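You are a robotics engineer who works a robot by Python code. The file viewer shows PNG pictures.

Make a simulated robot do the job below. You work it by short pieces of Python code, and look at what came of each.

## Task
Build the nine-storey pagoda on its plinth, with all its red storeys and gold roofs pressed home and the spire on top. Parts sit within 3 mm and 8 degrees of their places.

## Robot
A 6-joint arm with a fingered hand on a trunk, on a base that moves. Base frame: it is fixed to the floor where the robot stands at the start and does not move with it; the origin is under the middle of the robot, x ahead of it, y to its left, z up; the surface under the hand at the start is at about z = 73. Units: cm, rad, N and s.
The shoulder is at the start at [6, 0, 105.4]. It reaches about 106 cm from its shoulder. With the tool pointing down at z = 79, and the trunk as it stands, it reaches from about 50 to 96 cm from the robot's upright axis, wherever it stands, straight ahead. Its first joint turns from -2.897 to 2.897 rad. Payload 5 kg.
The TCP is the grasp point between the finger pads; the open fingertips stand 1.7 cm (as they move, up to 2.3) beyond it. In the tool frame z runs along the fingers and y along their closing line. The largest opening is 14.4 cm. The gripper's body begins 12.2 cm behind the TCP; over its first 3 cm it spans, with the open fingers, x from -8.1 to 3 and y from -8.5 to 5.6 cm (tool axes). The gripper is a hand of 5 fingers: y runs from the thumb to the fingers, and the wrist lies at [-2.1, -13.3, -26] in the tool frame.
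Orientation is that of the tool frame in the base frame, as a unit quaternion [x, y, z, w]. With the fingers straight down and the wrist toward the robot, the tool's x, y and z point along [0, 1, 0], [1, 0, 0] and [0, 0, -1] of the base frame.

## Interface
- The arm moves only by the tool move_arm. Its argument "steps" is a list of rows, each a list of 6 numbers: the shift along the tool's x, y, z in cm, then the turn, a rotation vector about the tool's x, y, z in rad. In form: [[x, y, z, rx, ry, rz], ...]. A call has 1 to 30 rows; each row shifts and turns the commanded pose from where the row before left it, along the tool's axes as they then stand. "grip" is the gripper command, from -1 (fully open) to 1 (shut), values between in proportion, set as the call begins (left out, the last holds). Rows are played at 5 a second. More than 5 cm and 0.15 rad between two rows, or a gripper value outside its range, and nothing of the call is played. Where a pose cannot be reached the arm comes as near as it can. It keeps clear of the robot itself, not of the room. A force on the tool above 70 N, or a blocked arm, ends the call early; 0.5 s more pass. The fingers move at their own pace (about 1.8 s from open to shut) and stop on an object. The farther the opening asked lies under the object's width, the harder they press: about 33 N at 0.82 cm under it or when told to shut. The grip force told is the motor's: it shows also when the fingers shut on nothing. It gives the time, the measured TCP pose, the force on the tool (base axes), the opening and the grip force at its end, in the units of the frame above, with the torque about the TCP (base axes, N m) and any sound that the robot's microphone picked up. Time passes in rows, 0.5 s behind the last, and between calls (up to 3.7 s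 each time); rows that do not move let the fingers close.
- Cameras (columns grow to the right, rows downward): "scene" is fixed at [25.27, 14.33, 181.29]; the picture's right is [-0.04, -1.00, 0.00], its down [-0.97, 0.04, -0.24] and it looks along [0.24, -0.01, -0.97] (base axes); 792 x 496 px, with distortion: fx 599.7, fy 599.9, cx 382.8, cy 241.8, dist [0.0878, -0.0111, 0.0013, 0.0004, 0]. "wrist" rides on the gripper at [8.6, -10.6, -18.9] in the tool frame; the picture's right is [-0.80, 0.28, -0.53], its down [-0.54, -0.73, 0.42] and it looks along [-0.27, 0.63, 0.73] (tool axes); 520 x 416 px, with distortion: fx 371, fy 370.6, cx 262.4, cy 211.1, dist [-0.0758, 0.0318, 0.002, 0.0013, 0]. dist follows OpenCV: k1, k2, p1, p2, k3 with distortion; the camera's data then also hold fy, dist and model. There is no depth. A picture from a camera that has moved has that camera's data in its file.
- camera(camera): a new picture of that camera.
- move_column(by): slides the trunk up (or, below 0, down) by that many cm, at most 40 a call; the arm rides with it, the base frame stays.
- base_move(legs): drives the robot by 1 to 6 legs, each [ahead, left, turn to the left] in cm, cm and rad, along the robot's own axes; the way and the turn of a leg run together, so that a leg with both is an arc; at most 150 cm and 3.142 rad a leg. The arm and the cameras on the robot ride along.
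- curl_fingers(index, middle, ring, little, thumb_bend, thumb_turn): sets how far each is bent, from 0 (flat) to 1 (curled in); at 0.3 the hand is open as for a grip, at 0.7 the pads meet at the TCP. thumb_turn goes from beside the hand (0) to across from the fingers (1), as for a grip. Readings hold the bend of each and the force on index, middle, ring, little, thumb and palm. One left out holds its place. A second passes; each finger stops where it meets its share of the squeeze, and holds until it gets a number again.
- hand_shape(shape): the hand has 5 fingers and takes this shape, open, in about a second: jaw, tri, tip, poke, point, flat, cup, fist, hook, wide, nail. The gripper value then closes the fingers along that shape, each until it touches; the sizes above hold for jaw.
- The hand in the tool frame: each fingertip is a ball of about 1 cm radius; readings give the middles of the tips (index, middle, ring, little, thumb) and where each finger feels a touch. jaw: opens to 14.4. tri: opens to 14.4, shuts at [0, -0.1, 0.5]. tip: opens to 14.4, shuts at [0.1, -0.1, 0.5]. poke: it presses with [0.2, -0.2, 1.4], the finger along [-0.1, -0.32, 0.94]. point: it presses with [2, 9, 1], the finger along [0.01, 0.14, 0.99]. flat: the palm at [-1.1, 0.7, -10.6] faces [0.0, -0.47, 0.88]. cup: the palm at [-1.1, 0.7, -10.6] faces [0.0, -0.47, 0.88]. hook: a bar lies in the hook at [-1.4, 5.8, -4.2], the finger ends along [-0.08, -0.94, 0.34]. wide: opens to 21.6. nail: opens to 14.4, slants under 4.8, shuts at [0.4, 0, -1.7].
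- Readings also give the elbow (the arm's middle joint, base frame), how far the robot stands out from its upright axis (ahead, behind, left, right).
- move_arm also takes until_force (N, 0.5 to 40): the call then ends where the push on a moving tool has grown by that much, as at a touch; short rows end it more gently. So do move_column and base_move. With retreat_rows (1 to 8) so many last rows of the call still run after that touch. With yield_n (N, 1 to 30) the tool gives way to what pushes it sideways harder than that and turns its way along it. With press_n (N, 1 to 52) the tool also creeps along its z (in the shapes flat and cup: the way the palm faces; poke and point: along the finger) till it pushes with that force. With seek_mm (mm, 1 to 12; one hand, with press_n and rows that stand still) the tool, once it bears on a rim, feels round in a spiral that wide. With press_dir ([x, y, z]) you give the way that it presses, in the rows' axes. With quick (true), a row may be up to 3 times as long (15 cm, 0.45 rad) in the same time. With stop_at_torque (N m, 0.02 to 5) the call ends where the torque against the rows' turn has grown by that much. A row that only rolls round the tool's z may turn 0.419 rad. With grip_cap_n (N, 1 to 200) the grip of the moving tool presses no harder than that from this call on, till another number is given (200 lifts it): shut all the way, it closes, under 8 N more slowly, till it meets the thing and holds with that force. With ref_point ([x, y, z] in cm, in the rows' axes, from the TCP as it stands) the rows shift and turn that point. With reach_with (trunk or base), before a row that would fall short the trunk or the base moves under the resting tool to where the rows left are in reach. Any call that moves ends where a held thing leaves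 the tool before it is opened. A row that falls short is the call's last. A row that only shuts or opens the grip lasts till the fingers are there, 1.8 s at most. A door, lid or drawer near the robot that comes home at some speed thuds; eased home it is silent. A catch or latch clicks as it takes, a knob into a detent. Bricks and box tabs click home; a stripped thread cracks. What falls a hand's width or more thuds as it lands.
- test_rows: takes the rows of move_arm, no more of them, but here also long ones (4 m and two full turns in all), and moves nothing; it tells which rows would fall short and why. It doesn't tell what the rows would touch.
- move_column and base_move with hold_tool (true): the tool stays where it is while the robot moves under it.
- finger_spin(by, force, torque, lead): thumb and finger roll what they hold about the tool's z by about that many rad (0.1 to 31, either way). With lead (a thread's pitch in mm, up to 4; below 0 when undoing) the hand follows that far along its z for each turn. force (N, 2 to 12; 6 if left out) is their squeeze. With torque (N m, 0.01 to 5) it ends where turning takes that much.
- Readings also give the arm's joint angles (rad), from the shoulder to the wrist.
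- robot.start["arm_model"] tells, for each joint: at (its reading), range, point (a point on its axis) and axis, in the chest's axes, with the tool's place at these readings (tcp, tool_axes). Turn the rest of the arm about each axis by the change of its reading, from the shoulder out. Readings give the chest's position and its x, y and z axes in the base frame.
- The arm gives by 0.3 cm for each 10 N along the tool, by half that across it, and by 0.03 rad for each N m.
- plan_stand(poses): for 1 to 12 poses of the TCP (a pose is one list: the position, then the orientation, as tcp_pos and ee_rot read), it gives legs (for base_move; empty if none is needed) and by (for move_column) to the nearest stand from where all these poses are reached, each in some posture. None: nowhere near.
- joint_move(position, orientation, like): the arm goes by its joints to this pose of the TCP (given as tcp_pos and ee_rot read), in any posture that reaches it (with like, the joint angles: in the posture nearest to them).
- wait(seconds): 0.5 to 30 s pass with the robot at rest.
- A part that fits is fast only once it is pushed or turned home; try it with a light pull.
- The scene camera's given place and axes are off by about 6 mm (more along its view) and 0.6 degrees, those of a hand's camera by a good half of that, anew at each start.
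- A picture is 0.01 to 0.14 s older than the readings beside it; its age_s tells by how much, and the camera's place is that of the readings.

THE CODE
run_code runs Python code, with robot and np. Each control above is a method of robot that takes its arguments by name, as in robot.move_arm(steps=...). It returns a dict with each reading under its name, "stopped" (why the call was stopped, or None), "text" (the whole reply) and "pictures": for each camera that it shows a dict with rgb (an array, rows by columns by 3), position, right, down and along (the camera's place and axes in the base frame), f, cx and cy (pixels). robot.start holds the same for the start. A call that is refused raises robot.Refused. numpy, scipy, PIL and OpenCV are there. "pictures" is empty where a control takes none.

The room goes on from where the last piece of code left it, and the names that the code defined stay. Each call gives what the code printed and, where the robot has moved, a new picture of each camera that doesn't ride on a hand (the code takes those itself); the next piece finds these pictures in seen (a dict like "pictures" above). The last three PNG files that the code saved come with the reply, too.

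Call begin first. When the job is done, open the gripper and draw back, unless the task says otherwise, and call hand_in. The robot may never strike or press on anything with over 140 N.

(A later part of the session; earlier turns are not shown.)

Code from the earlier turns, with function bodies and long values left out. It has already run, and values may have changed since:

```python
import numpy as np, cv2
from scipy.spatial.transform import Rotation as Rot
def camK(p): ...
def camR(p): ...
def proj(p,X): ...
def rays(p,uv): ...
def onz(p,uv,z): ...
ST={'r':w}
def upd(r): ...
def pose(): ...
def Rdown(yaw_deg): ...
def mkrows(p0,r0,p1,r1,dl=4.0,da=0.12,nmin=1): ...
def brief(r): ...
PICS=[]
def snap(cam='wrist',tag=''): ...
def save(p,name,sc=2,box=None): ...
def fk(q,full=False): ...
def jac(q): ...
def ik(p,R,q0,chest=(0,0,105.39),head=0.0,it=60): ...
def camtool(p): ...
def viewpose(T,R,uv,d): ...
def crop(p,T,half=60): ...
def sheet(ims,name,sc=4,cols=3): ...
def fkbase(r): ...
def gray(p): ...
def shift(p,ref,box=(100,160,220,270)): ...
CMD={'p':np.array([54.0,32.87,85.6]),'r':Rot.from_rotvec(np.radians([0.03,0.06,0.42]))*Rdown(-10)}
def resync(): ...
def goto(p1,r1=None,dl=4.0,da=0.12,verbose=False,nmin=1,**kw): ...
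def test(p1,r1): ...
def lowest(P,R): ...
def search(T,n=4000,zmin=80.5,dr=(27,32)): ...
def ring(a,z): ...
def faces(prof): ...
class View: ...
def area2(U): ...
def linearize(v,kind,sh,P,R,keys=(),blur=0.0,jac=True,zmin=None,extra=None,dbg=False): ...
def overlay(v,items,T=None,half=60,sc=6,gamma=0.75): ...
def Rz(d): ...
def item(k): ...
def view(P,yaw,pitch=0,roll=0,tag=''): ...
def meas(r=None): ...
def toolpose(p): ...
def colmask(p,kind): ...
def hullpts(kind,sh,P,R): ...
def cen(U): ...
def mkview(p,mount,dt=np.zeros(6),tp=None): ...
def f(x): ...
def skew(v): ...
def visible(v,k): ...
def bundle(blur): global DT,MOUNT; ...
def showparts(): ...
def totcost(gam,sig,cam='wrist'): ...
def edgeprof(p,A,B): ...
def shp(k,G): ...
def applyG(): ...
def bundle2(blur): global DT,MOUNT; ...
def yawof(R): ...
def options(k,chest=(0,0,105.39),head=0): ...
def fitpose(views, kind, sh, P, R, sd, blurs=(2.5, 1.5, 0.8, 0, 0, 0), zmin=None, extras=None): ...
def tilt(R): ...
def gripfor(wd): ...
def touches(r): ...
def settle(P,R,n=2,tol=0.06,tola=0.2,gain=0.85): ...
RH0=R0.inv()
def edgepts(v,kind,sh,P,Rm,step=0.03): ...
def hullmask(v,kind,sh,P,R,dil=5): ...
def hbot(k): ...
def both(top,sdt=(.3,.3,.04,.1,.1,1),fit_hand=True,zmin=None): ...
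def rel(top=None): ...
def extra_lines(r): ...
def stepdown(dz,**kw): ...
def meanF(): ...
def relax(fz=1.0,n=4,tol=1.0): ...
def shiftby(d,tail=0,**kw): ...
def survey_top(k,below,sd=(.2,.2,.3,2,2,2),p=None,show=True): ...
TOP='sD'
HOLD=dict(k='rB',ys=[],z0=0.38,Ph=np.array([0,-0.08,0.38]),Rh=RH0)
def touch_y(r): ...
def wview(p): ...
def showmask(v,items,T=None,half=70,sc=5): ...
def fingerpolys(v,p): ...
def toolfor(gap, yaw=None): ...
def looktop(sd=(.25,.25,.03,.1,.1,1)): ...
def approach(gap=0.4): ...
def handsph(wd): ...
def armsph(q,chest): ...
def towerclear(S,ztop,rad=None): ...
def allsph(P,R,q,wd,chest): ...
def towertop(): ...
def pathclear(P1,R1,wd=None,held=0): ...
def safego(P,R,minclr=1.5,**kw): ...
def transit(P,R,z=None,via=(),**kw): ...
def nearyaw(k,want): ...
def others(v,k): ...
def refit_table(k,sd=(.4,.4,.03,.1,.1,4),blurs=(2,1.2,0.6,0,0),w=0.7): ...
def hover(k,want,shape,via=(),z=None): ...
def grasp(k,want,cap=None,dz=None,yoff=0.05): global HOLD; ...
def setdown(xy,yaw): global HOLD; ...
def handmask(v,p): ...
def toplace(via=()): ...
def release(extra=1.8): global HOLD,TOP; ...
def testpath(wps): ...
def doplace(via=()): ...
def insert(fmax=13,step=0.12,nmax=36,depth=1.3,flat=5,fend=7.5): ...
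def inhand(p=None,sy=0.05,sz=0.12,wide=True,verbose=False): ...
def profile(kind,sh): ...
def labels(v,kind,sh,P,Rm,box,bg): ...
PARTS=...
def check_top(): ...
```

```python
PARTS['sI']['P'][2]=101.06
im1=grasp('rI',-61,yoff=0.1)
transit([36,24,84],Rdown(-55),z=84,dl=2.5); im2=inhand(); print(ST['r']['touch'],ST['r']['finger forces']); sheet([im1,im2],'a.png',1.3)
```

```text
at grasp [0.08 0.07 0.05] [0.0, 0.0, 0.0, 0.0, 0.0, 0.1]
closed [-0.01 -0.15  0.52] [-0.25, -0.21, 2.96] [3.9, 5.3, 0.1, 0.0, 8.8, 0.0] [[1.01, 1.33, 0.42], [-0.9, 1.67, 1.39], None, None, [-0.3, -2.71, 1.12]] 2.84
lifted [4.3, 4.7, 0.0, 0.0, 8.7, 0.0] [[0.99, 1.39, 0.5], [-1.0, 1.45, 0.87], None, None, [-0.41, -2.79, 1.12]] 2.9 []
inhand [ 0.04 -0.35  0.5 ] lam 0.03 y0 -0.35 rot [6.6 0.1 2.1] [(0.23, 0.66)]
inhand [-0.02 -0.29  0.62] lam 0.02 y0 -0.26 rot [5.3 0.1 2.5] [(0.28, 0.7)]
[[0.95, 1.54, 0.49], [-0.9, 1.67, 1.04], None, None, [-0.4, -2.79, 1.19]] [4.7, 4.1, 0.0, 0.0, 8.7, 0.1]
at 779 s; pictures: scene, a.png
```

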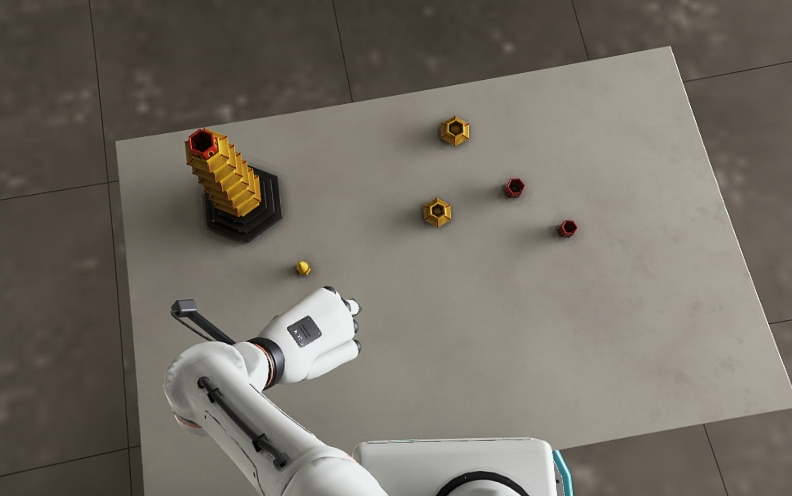

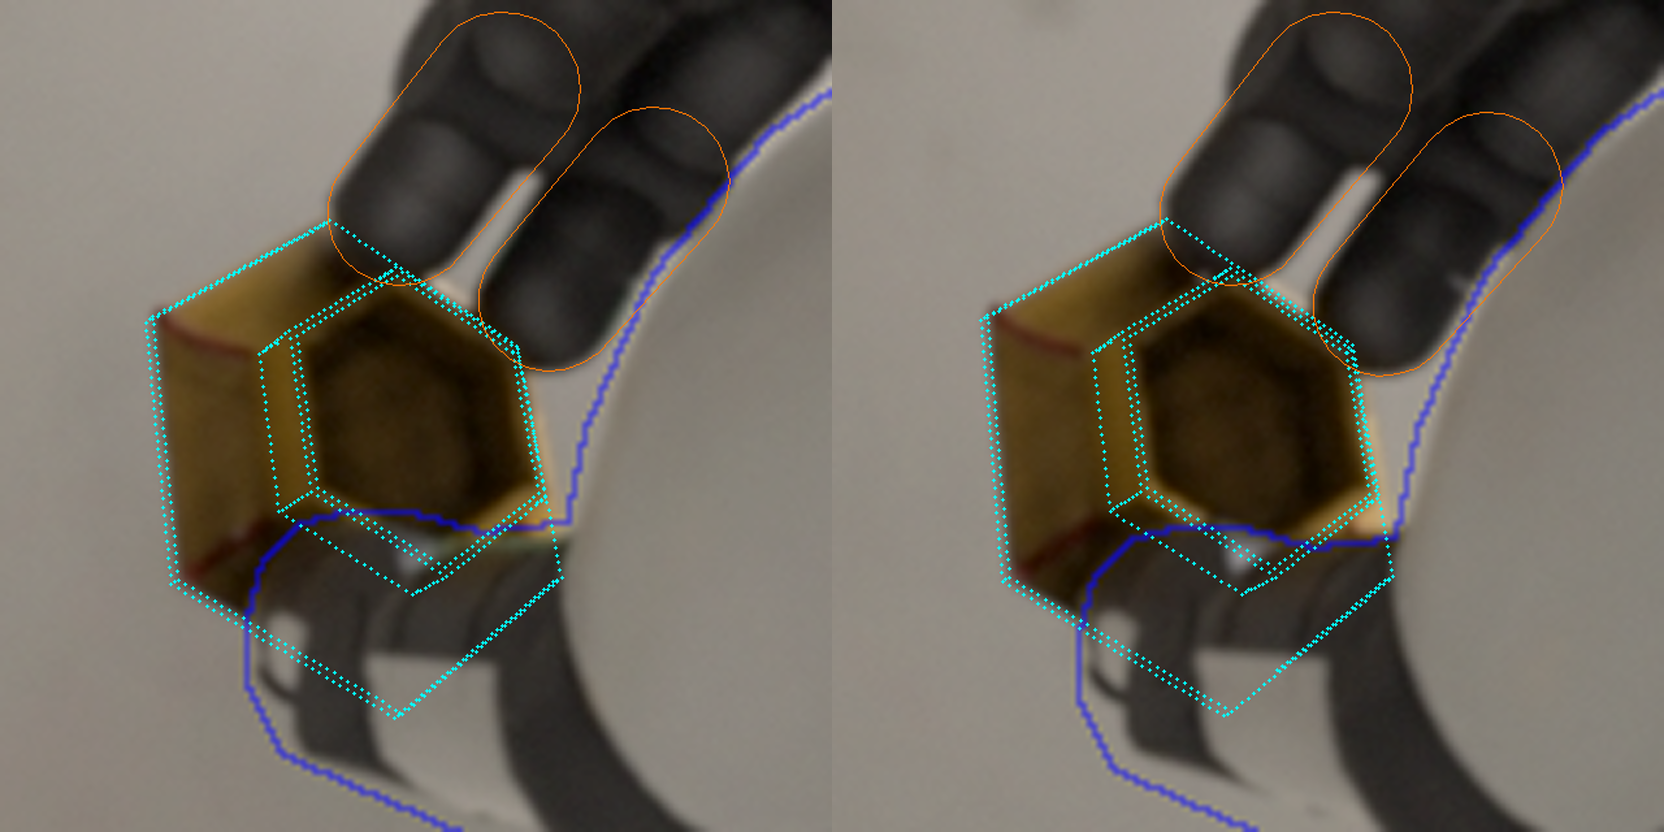

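```python
acc=[snap() for i in range(4)]; p=dict(acc[-1]); p['rgb']=np.mean([a['rgb'] for a in acc],0).round().astype(np.uint8)
v=wview(p);Pt,Rt=toolpose(p);o=PARTS['rI'];ims=[]
for rx,ry in[(5.3,0),(2,0),(2,-3),(5,-3),(0,-2),(3,-6)]:
    P,R,inf=fitpose(v,'r',o['sh'],Pt+Rt.apply([0,-0.33,0.5]),Rt*Rot.from_rotvec(np.radians([rx,ry,2.3]))*RH0,sd=[.25,.25,.25,.05,.05,3],blurs=(1.2,0.6,0,0,0))
    L=linearize(v,'r',o['sh'],P,R,jac=False); Ph=Rt.inv().apply(P-Pt)
    print(rx,ry,Ph.round(2),'bottom',Rt.inv().apply(P+R.apply([0,0,-2.02])-Pt).round(2),np.degrees((Rt.inv()*R*RH0.inv()).as_rotvec()).round(1),round(L['cost'],3))
    ims.append(overlay(v,[('r',o['sh'],P,R)],T=Pt+Rt.apply([0.6,-0.3,0.5]),half=50,sc=6))
sheet(ims,'a.png',1); print(p['r']['fingertips'],[q['r']['touch'] for q in acc[:1]])
```

```text
5.3 0 [ 0.02 -0.34  0.49] bottom [ 0.02 -0.53  2.51] [ 5.3 -0.   2.3] 0.292
2 0 [-0.09 -0.23  0.79] bottom [-0.09 -0.3   2.81] [ 2.  -0.   1.9] 0.329
2 -3 [-0.03 -0.25  0.73] bottom [-0.13 -0.32  2.75] [ 2.  -3.   2.2] 0.366
5 -3 [ 0.03 -0.28  0.58] bottom [-0.07 -0.46  2.59] [ 5.  -3.   2.7] 0.328
0 -2 [-0.1  -0.21  0.84] bottom [-0.17 -0.21  2.86] [ 0.  -2.   2.2] 0.408
3 -6 [ 0.01 -0.23  0.7 ] bottom [-0.19 -0.34  2.7 ] [ 3.  -6.   2.8] 0.433
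[[1.24, 2.19, 0.67], [-1.29, 2.22, 0.63], [-3.6, -0.71, -9.3], [-5.22, -0.79, -9.92], [-0.05, -3.17, 0.48]] [[[0.95, 1.54, 0.49], [-0.9, 1.67, 1.04], None, None, [-0.4, -2.79, 1.19]]]
at 779 s; pictures: a.png
```

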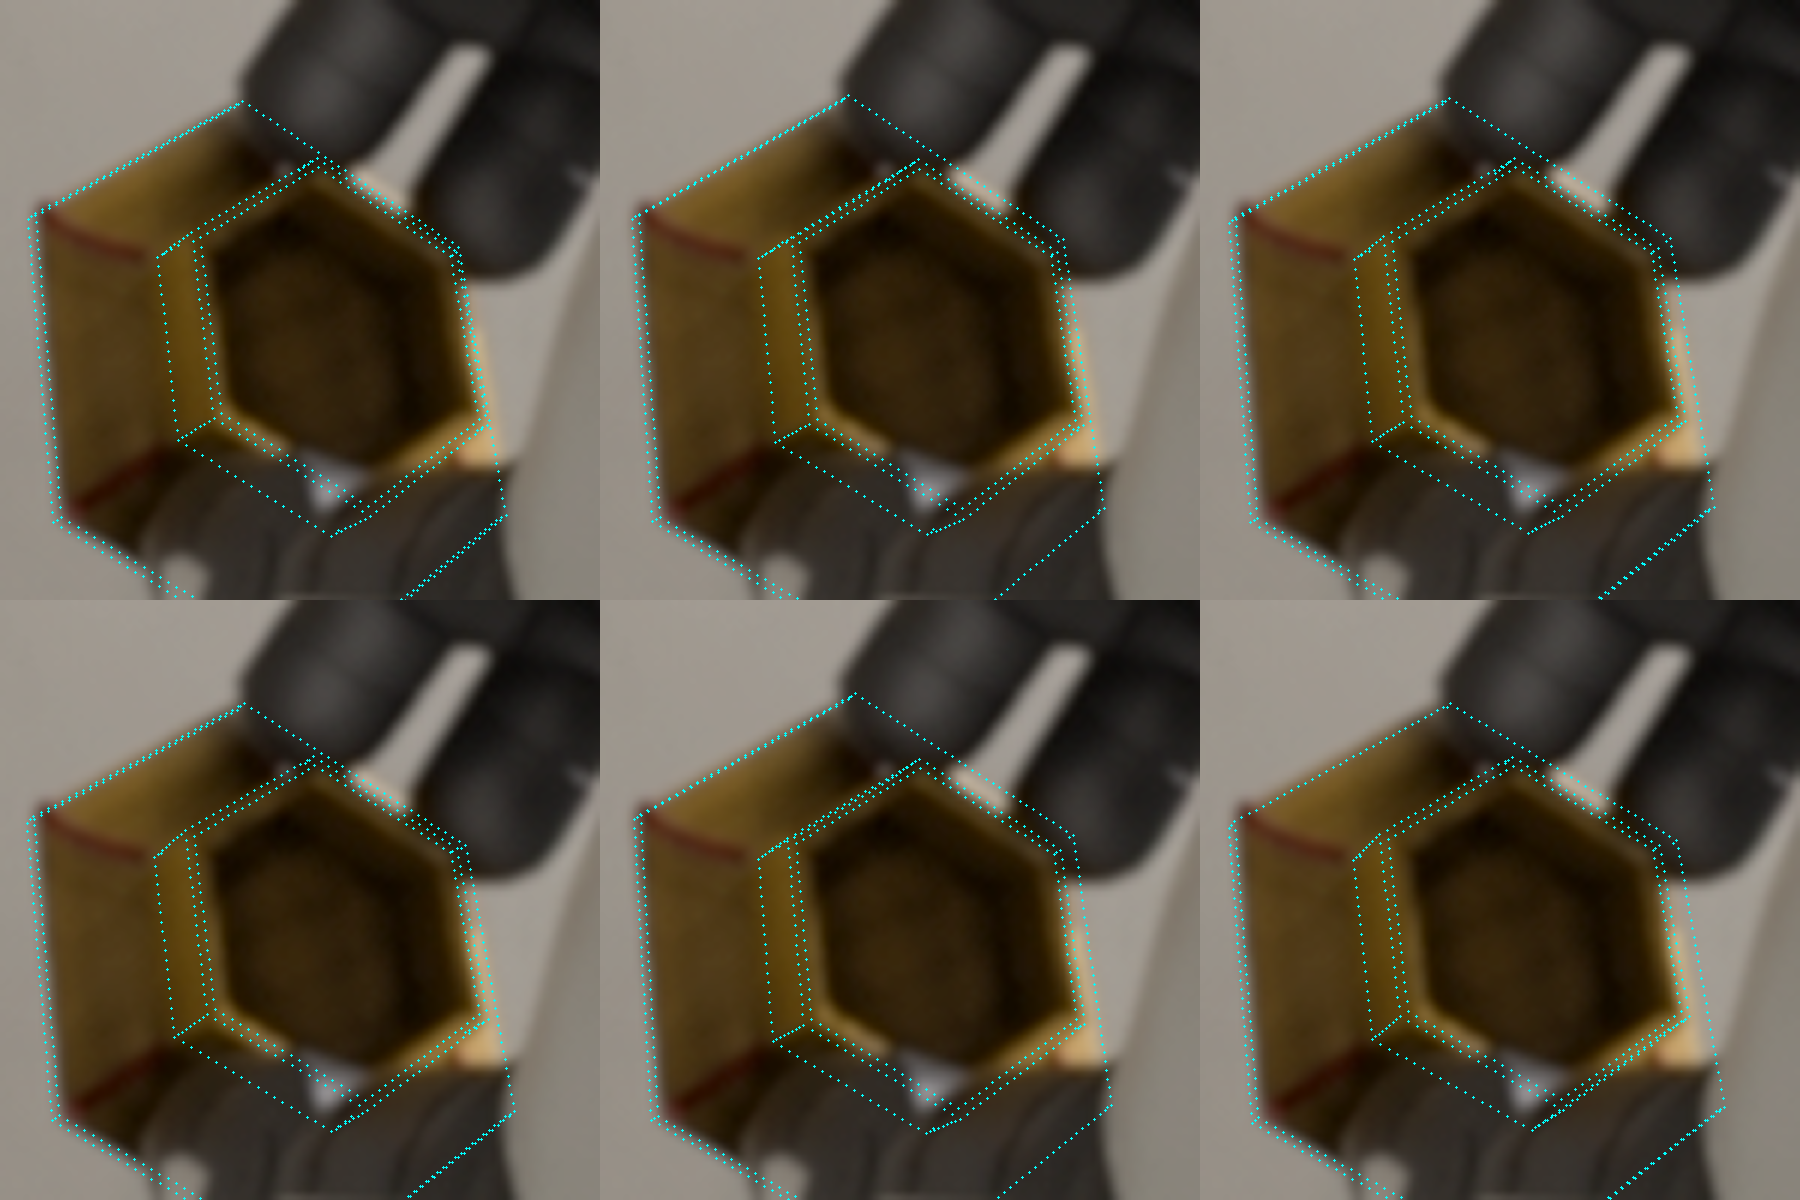

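```python
HOLD['Ph']=np.array([0.0,-0.31,0.56]);HOLD['Rh']=Rot.from_rotvec(np.radians([4.3,-0.5,2.3]))*RH0
for k in('sB','sC'): PARTS[k]['sh']['a']-=0.02
if doplace():
    ims=[hover('sB',-59,'tri',via=[((62,12),-45)]),grasp('sB',-59,dz=0.03,cap=12)]; goto(CMD['p']+[0,0,1.5]); ims.append(inhand(wide=False)); sheet(ims,'b.png',1)
```

```text
top [ 61.23  38.63 101.07] vs [ 61.16  38.72 101.06] -22.5 [(0.29, 0.6)] [0.02 0.02] touch [[0.95, 1.52, 0.45], [-0.97, 1.57, 0.87], None, None, [-0.54, -2.79, 1.23]]
top [ 61.14  38.64 101.06] vs [ 61.16  38.72 101.06] -22.8 [(0.24, 0.4)] [0.02 0.02] touch [[1.01, 1.48, 0.56], [-1.02, 1.62, 0.82], None, None, [-0.51, -2.85, 1.16]]
top offset [ 0.03 -0.08]
approach [-0.01  0.1   0.96] [-0.01  0.04  0.86] [ 0.03 -0.14  0.28]
[ 0.07 -0.08  0.18] F [-0.2  0.1 -0.4] ff [4.7, 4.2, 9.0] 
[-0.   -0.06  0.  ] F [ 0.1  0.2 -0.1] ff [4.6, 4.2, 9.0] 
[ 0.03 -0.04 -0.02] F [ 0.2  0.3 -0.4] ff [4.7, 4.2, 9.0] 
[ 0.01  0.04 -0.17] F [ 0.3 -0.3 -0.5] ff [4.6, 4.1, 9.0] 
[-0.08 -0.05 -0.22] F [ 0.  -0.  -0.5] ff [4.7, 4.3, 8.9] 
[-0.12 -0.03 -0.31] F [-0.3  0.   1.7] ff [4.6, 4.7, 8.6] ['heard: snap']
[-0.02 -0.   -0.44] F [-0.3  0.2  3.8] ff [4.8, 5.8, 9.3] 
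[-0.02 -0.   -0.44] F [-0.1 -0.2  4.2] ff [4.6, 5.7, 9.3] 
[-0.    0.   -0.38] F [-0.1  0.2  5.9] ff [4.7, 6.9, 9.9] 
[ 0.02 -0.02 -0.46] F [-0.7  0.6  8.5] ff [4.8, 7.2, 11.2] 
snapped True [[1.11, 1.44, 0.57], [-0.92, 1.72, 1.21], None, None, [-0.35, -2.73, 1.06]]
relaxed [0.32 0.13 1.21]
depth -0.41 released w 5.4 [0.0, 0.0, 0.1, 0.0, 0.1, 0.0] [0.0, 0.0, -0.1] []
rI seated at [ 61.17  38.72 102.65] expected [ 61.17  38.68 102.64] yaw -21.3 tilt [ 1.63 -0.57] [(0.47, 1.0), (0.62, 1.0), (0.55, 1.0)]
sB table [ 62.18 -11.94  75.59] -58.2 [(0.12, 0.88)] moved [-0.06  0.13 -0.   -0.    0.01  0.78]
at grasp [0.1  0.09 0.06] [0.0, 0.1, 0.0, 0.1, 0.0, 0.1]
closed [-0.04 -0.08  0.02] [0.22, 0.11, -0.17] [4.4, 4.3, 0.0, 0.0, 8.1, 0.0] [[0.68, 1.36, 0.46], [-1.19, 1.35, 0.53], None, None, [-0.01, -1.79, 0.39]] 2.42
lifted [4.5, 4.2, 0.0, 0.1, 8.1, 0.1] [[0.76, 1.44, 0.46], [-1.07, 1.31, 0.46], None, None, [-0.01, -1.67, 0.48]] 2.42 []
inhand [-0.14 -0.18  0.15] lam -0.17 y0 -0.15 rot [-0.4 -0.9  1.8] [(0.18, 0.74)]
inhand [-0.14 -0.18  0.14] lam -0.17 y0 -0.15 rot [-0.3 -1.1  1.7] [(0.15, 0.73)]
at 822 s; pictures: scene, a.png, b.png
```

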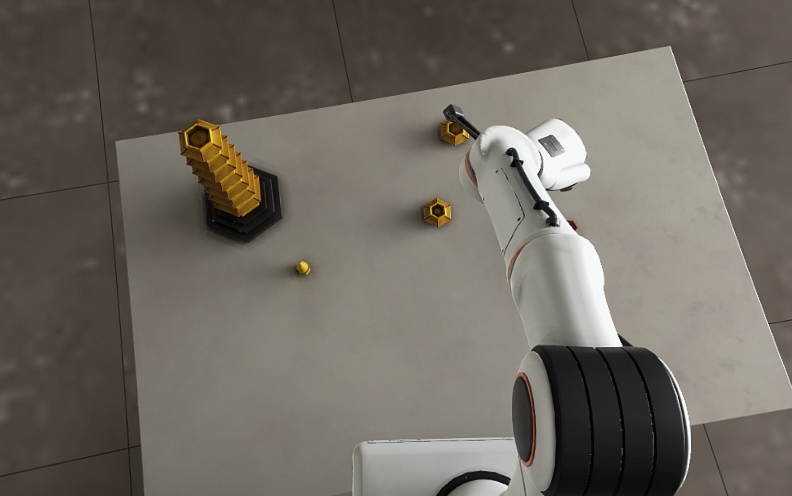

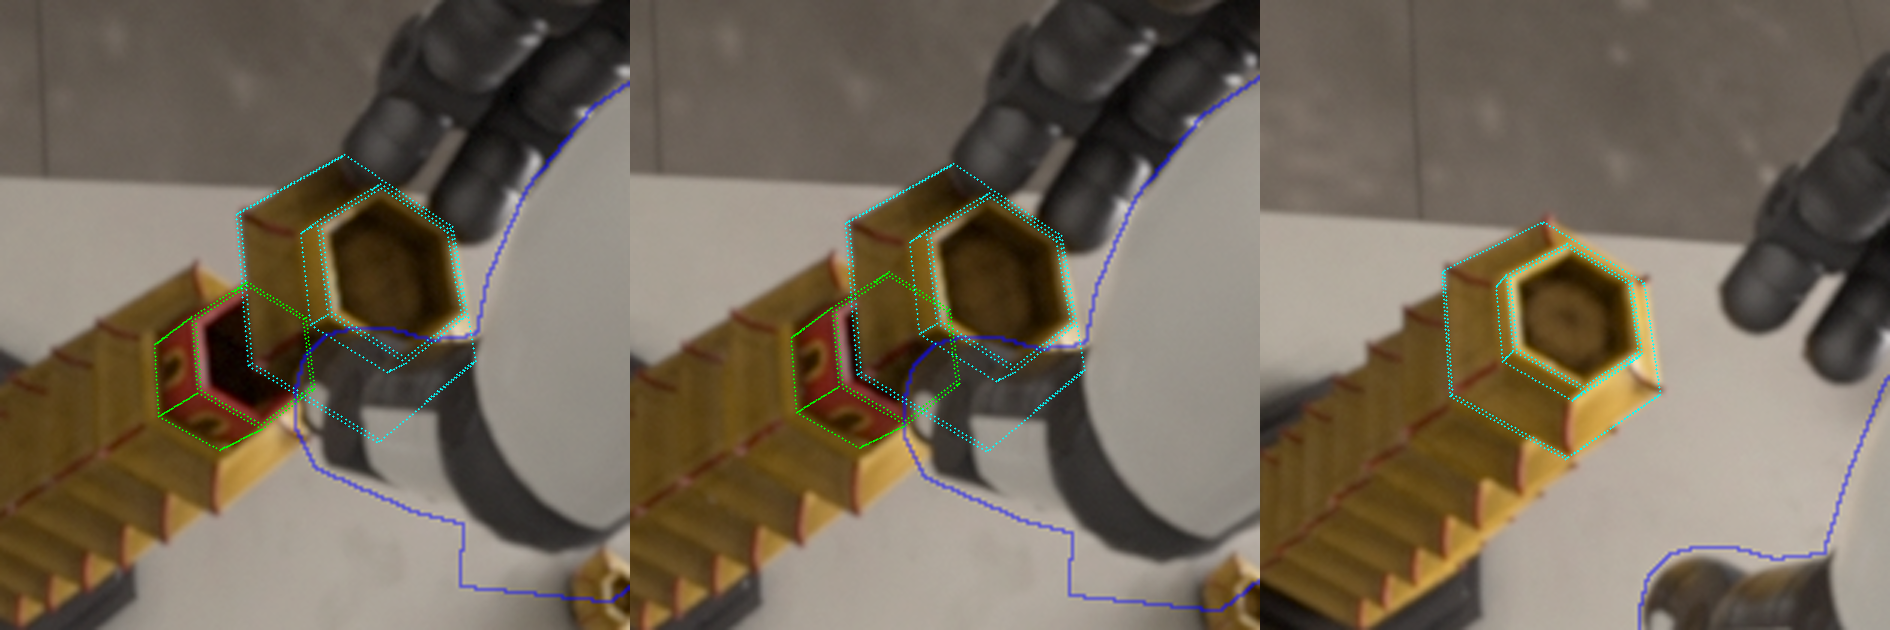

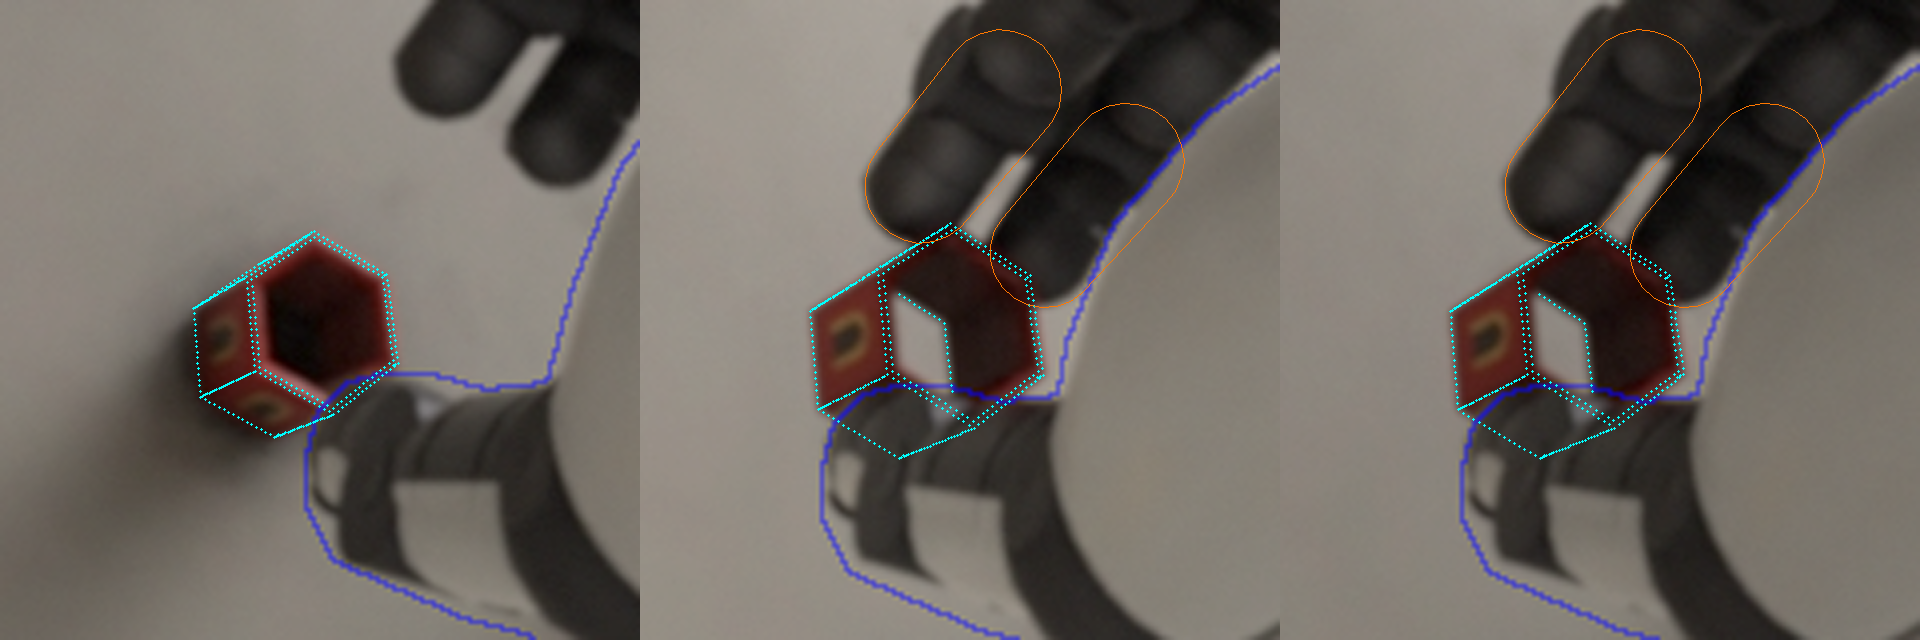

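```python
if doplace(via=[((62,12),-45)]):
    ims=[hover('rC',-34,'tri',via=[((66,15),-35)]),grasp('rC',-34,yoff=0.08,dz=0.38)]; goto(CMD['p']+[-2,-2,1.0]); ims.append(inhand(wide=False)); sheet(ims,'b.png',1); print(ST['r']['touch'],ST['r']['fingertips'])
```

```text
top [ 61.18  38.75 102.64] vs [ 61.17  38.7  102.64] -22.1 [(0.4, 0.75)] [0.01 0.01] touch [[0.64, 1.28, 0.45], [-1.21, 1.31, 0.47], None, None, [-0.13, -1.58, 0.37]]
top [ 61.11  38.71 102.64] vs [ 61.17  38.7  102.64] -22.1 [(0.49, 0.67)] [0.01 0.01] touch [[0.6, 1.34, 0.48], [-1.18, 1.3, 0.47], None, None, [-0.1, -1.58, 0.44]]
top offset [-0.03  0.03]
approach [-0.1  -0.16  0.7 ] [0.05 0.07 0.61] [-0.04 -0.01  0.31]
[-0.05 -0.1   0.12] F [ 0.   0.3 -0. ] ff [3.2, 4.4, 6.9] 
[-0.03 -0.1   0.15] F [-0.3 -0.3  1.2] ff [3.2, 4.8, 7.1] 
[-0.05 -0.13  0.06] F [ 0.  -0.2  2.4] ff [3.9, 7.4, 10.7] 
[-0.05 -0.03  0.07] F [ 0.2 -0.1  4.7] ff [4.3, 7.6, 10.9] 
[-0.04 -0.03  0.04] F [ 0.1 -0.1  5.9] ff [4.2, 7.8, 11.1] 
[-0.01  0.03  0.02] F [ 0.2 -0.4  7.6] ff [4.4, 8.1, 11.5] 
[0.   0.04 0.  ] F [ 0.4 -0.1  8.9] ff [4.2, 8.5, 11.6] 
[-0.07  0.04 -0.09] F [-0.   0.1 10.6] ff [3.7, 9.1, 11.7] 
[-0.04  0.02 -0.24] F [-0.3 -0.  11.1] ff [3.9, 8.3, 11.1] 
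[-0.06 -0.02 -0.3 ] F [-0.4  1.  11.8] ff [3.8, 8.4, 11.2] 
[-0.08  0.11 -0.29] F [-0.2  0.2 12.6] ff [3.9, 9.2, 11.2] 
[-0.01  0.07 -0.29] F [-0.3  1.3 13.2] ff [4.0, 9.0, 11.4] 
snapped False [[0.66, 1.08, 0.54], [-1.14, 1.39, 0.54], None, None, [-0.11, -1.54, 0.27]]
at 845 s; pictures: scene, a.png
```

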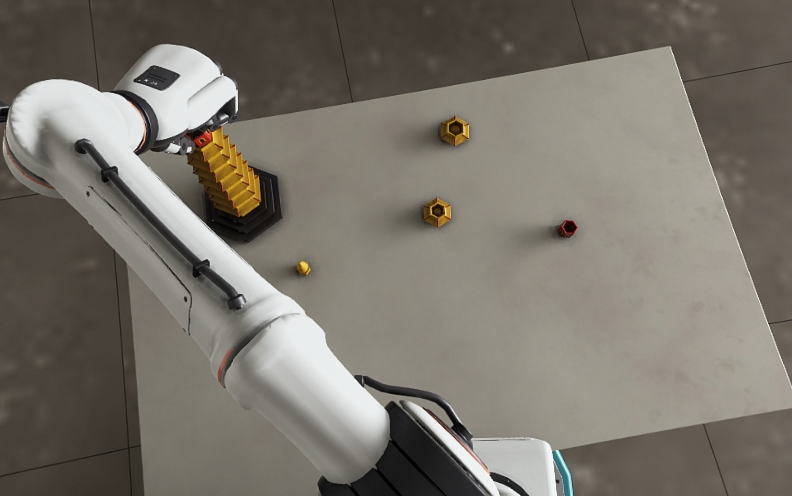

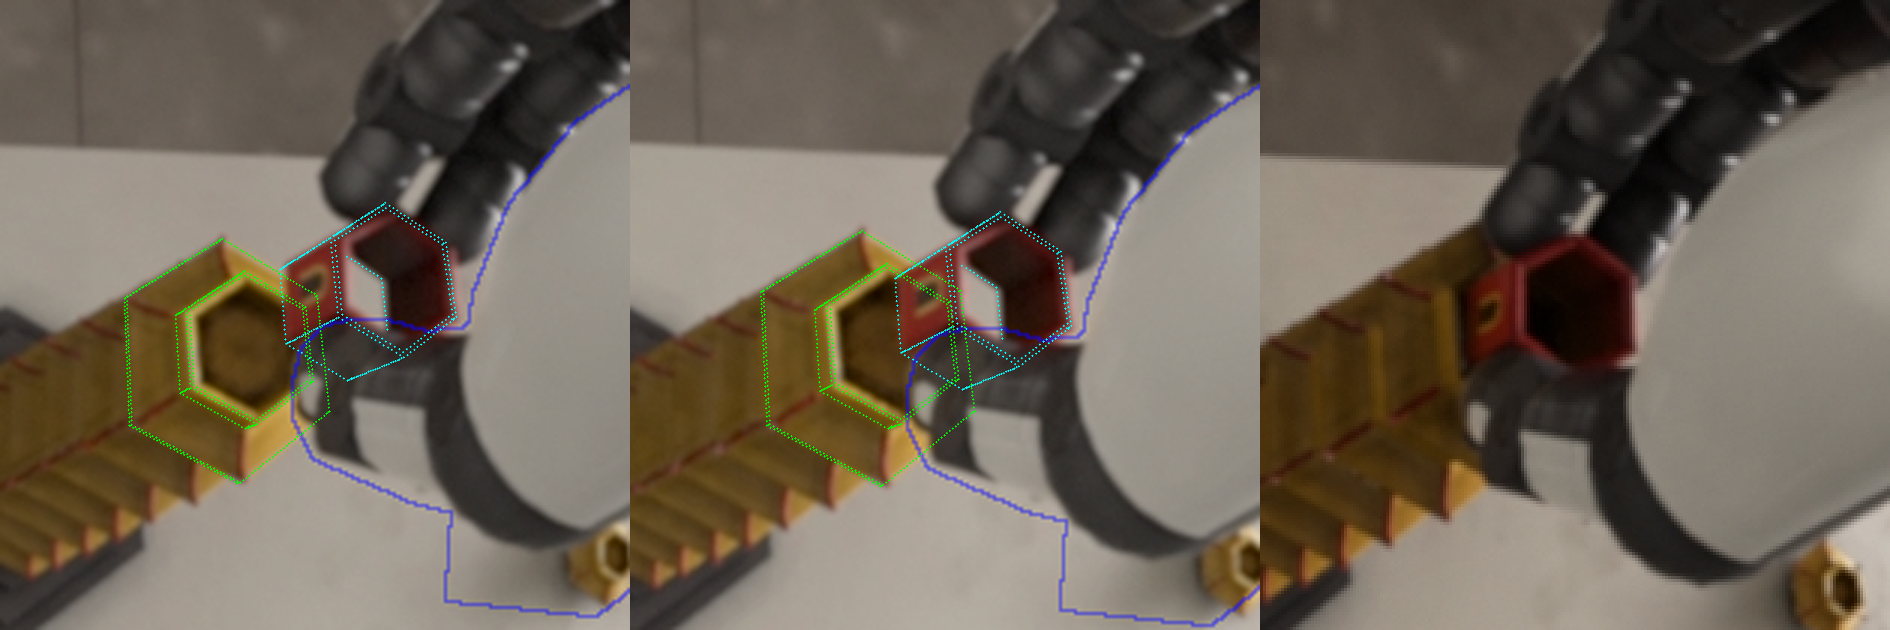

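```python
for i in range(9):
    r=shiftby(np.array([0,0,0.2]),tail=3);F=np.array(r['mean force']);print(rel(),F.round(1),r['finger forces'],r.get('touch'),extra_lines(r))
    if F[2]<-2: break
else:
    goto(CMD['p']+[0,0,4.5],dl=1)
    p=snap(); im0=crop(p,meas()[0],80).repeat(4,0).repeat(4,1)
    transit([60,8,104],Rdown(-45),z=CMD['p'][2],dl=2,da=0.06); goto([60,-6,88],Rdown(-58),dl=2,da=0.06)
    HOLD['ys']=[];HOLD['Ph']=np.array([-0.2,-0.15,0]);HOLD['z0']=-0.1;HOLD['Rh']=Rz(8)*RH0
    im=inhand(verbose=True,sz=0.3); print(ST['r']['touch'],ST['r']['finger forces']); sheet([im0,im],'a.png',1.3)
```

```text
[-0.03  0.03 -0.28] [ 0.   0.9 10.3] [3.2, 8.3, 0.0, 0.0, 10.7, 0.0] [[0.63, 1.08, 0.49], [-1.2, 1.3, 0.51], None, None, [-0.11, -1.63, 0.29]] []
[-0.07  0.07 -0.27] [-0.   0.6  8.8] [3.3, 8.0, 0.0, 0.0, 10.3, 0.0] [[0.65, 1.09, 0.54], [-1.27, 1.28, 0.62], None, None, [-0.1, -1.53, 0.27]] []
[-0.13  0.03 -0.28] [0.2 0.8 5.1] [3.1, 7.9, 0.1, 0.0, 10.2, 0.0] [[0.65, 1.11, 0.47], [-1.21, 1.26, 0.55], None, None, [-0.15, -1.58, 0.33]] []
[-0.09  0.01 -0.19] [0.1 0.7 2. ] [1.4, 6.0, 0.1, 0.0, 7.3, 0.0] [[0.64, 1.14, 0.44], [-1.17, 1.31, 0.59], None, None, [-0.15, -1.65, 0.34]] []
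[-0.1   0.11 -0.08] [-0.2  0.1 -0.1] [2.0, 5.5, 0.0, 0.0, 6.4, 0.0] [[0.63, 1.18, 0.5], [-1.07, 1.3, 0.6], None, None, [-0.21, -1.59, 0.22]] []
[-0.07  0.06  0.17] [ 0.1 -0.2 -0.1] [2.1, 5.5, 0.0, 0.0, 6.4, 0.1] [[0.59, 1.2, 0.52], [-1.04, 1.26, 0.62], None, None, [-0.15, -1.53, 0.28]] []
[-0.07 -0.04  0.26] [-0.4 -0.1  0.2] [1.7, 5.6, 0.1, 0.0, 6.3, 0.0] [[0.59, 1.26, 0.45], [-1.13, 1.3, 0.67], None, None, [-0.22, -1.65, 0.33]] []
[-0.05 -0.06  0.49] [ 0.2 -0.2 -0.1] [1.5, 5.8, 0.0, 0.0, 6.4, 0.0] [[0.63, 1.13, 0.46], [-1.13, 1.27, 0.62], None, None, [-0.11, -1.55, 0.29]] []
[-0.14 -0.03  0.7 ] [-0.1  0.1  0.2] [1.5, 5.9, 0.1, 0.1, 6.4, 0.1] [[0.58, 1.21, 0.53], [-1.12, 1.37, 0.61], None, None, [-0.07, -1.57, 0.3]] []
[-0.23 -0.22 -0.26] [-1.2 -3.2  8.7] 0.364
[-0.24 -0.14 -0.13] [-0.  -2.   8.7] 0.344
[-0.22 -0.25 -0.31] [-0.8 -3.3  9.1] 0.335
[-0.36 -0.05  0.1 ] [ 0.8 -2.2  9.3] 0.217
[-0.25 -0.2  -0.27] [-4.7 -4.8  9. ] 0.234
[-0.2  -0.27 -0.34] [-0.5 -3.   9.9] 0.323
[-0.26 -0.18 -0.21] [-3.2 -4.   7.8] 0.422
[-0.3  -0.12 -0.12] [-4.7 -5.4  8.8] 0.201
[-0.25 -0.21 -0.23] [-2.8 -1.7  8.1] 0.437
[-0.2  -0.27 -0.34] [ 2.1 -3.  10.8] 0.214
[-0.3  -0.13 -0.14] [-4.9 -4.8  9. ] 0.2
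inhand [-0.27 -0.16 -0.19] lam -0.04 y0 -0.17 rot [-4.7 -5.   9. ] [(0.2, 0.65)]
[[0.6, 1.13, 0.48], [-1.09, 1.34, 0.54], None, None, [-0.13, -1.57, 0.31]] [1.0, 6.3, 0.0, 0.0, 6.8, 0.0]
at 863 s; pictures: scene, a.png
```

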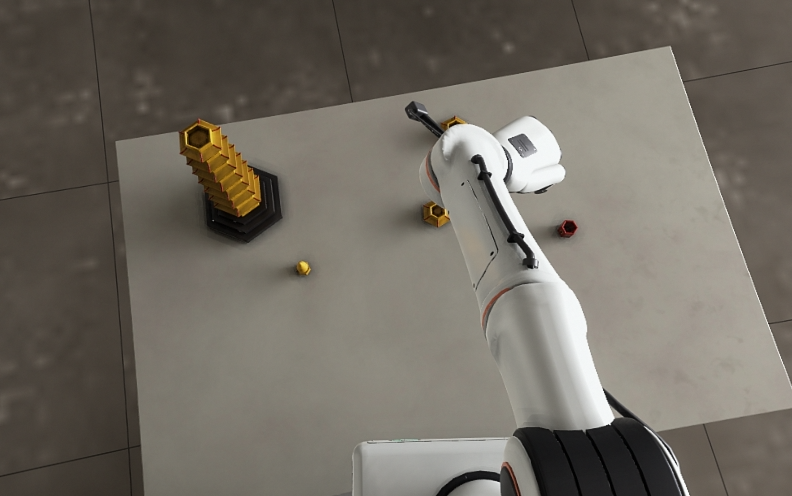

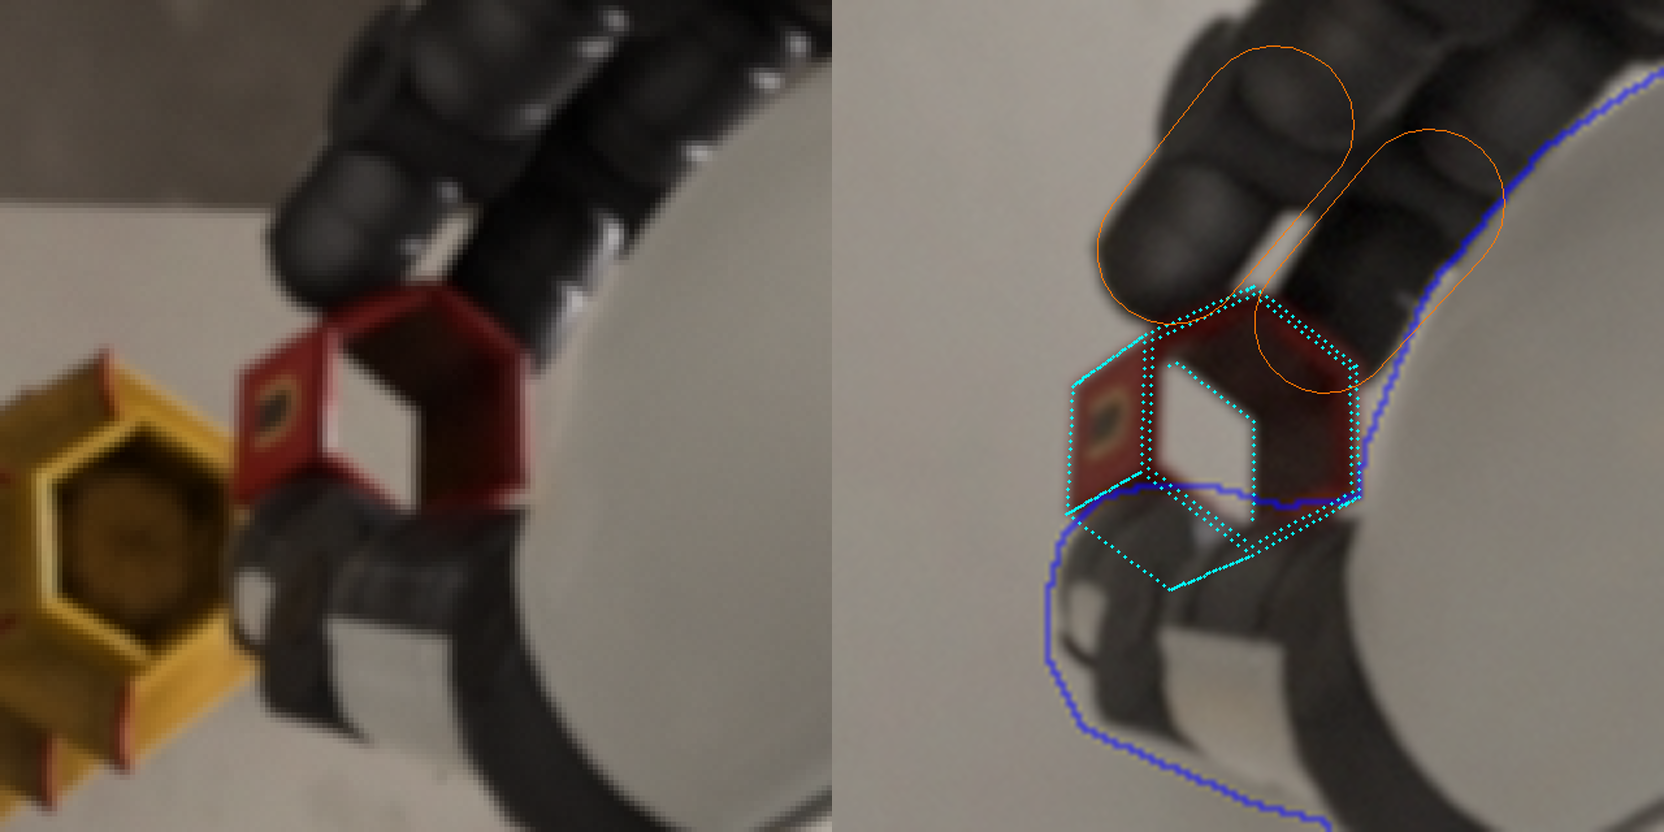

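```python
ims=setdown([61,-12],-60)
ims.append(hover('sB',-59,'tip',z=84)); ims.append(grasp('sB',-59,dz=0.03,cap=12,yoff=0.05)); sheet(ims,'a.png',1,2); print(ST['r']['fingertips'])
```

```text
inhand [-0.33 -0.11 -0.22] lam -0.05 y0 -0.16 rot [-3.2 -2.8  9.8] [(0.15, 0.6)]
set down [ 0.27 -0.14 -0.02] [-0.1, 0.6, 0.6] stopped in row 9: the force on the tool changed by as much as was asked; the commanded pose now lies on the row's line, as far along as the tool got
sB table [ 61.21 -12.04  75.58] -61.0 [(0.12, 0.89)] moved [-0.06  0.1  -0.01 -0.    0.01 -1.02]
sB table [ 61.18 -12.14  75.59] -61.4 [(0.12, 0.92)] moved [-0.03 -0.11 -0.   -0.    0.   -0.39]
at grasp [-0.04  0.   -0.06] [0.0, 0.1, 0.0, 0.0, 0.1, 0.0]
closed [ 0.01 -0.03 -0.  ] [0.19, -0.15, -0.06] [11.7, 0.1, 0.0, 0.1, 11.9, 0.0] [[0.1, 1.27, 0.59], None, None, None, [0.05, -1.73, 0.43]] 2.27
lifted [11.8, 0.0, 0.0, 0.0, 11.7, 0.0] [[0.12, 1.3, 0.63], None, None, None, [0.03, -1.68, 0.38]] 2.27 []
inhand [ 0.04 -0.18  0.02] lam -0.17 y0 -0.19 rot [0.5 0.5 0.3] [(0.11, 0.73)]
[[0.1, 2.02, 0.61], [-1.17, -0.44, -8.37], [-3.6, -0.66, -9.3], [-5.21, -0.76, -9.95], [-0.03, -2.54, 0.46]]
at 889 s; pictures: scene, a.png
```

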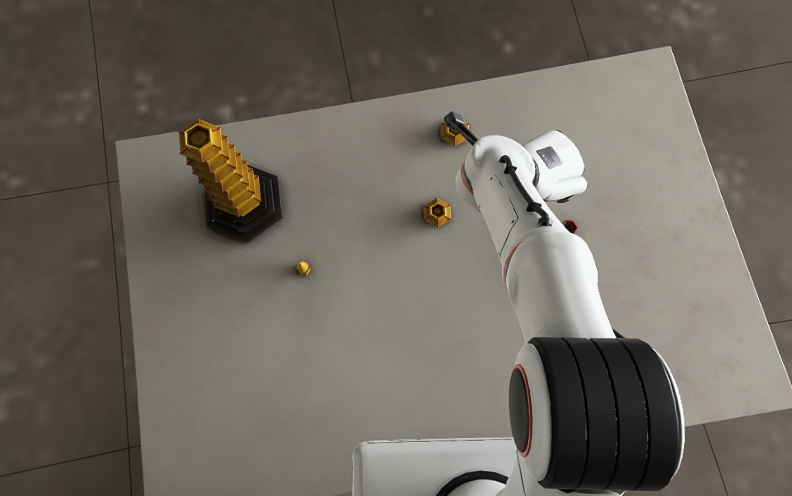

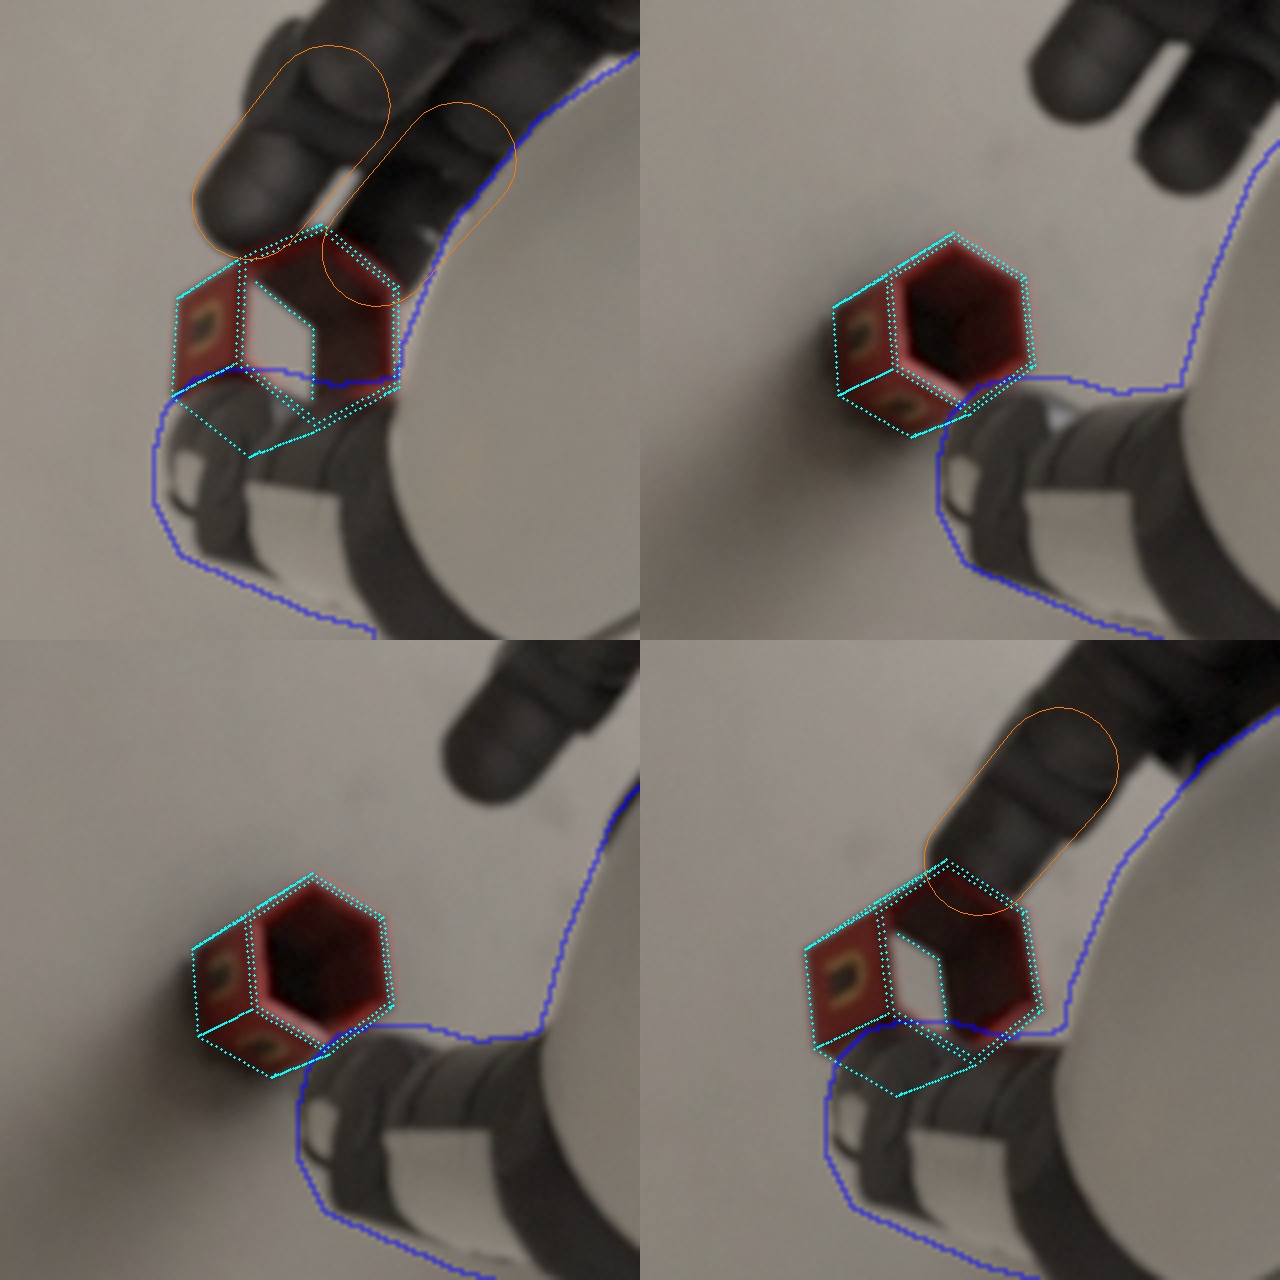

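```python
def insert(fmax=12,step=0.12,nmax=36,depth=1.3,flat=4,fend=7.0):
    snapped=False
    for i in range(nmax):
        r=shiftby(np.array([0,0,-step]),tail=3);F=np.array(r.get('mean force',r['force']));e=rel();x=extra_lines(r)
        print(e,'F',F.round(1),'ff',[r['finger forces'][j] for j in(0,1,4)],x if x else '')
        if any('snap' in l or 'click' in l for l in x): snapped=True
        if r['stopped']: resync(); break
        if snapped and F[2]>fend: break
        if F[2]>fmax or np.hypot(*F[:2])>flat or e[2]<-depth: break
        if not snapped and F[2]>4.5 and e[2]>-0.08: print('on the rim'); shiftby(np.array([0,0,0.35])); break
        if np.hypot(*F[:2])>0.95:
            r=shiftby(np.r_[np.clip(F[:2]*0.03,-0.07,0.07),0]); x=extra_lines(r)
            if x: print('   ',x)
            if any('snap' in l or 'click' in l for l in x): snapped=True
    print('snapped',snapped,ST['r'].get('touch'))
    return snapped
def overtower(via=()):
    P5,R5=toolfor(6.5)
    transit(P5,R5,z=max(P5[2],CMD['p'][2]),via=via,dl=2.5,da=0.07)
    im0=inhand(wide=False)
    goto(*toolfor(5)); P,R,im1=looktop(); goto(*toolfor(3.2)); P2,R2,im2=looktop()
    d=(P+P2)[:2]/2-PARTS[TOP]['P'][:2]; print('top offset',d.round(2))
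    if np.hypot(*d)>0.3: raise RuntimeError('top is off')
    PARTS[TOP]['P'][:2]+=0.5*d
    sheet([im0,im1[100:740,100:740],im2[100:740,100:740]],'a.png',1)
overtower(via=[((62,12),-45)])
```

```text
inhand [ 0.06 -0.17 -0.01] lam -0.27 y0 -0.19 rot [0.9 0.7 0.4] [(0.32, 0.75)]
top [ 61.13  38.71 102.63] vs [ 61.16  38.71 102.64] -24.3 [(0.43, 0.76)] [0.01 0.01] touch [[0.08, 1.3, 0.54], None, None, None, [0.05, -1.68, 0.42]]
top [ 61.15  38.67 102.62] vs [ 61.16  38.71 102.64] -24.1 [(0.44, 0.68)] [0.01 0.02] touch [[0.1, 1.26, 0.58], None, None, None, [0.01, -1.67, 0.36]]
top offset [-0.02 -0.02]
at 900 s; pictures: scene, a.png
```

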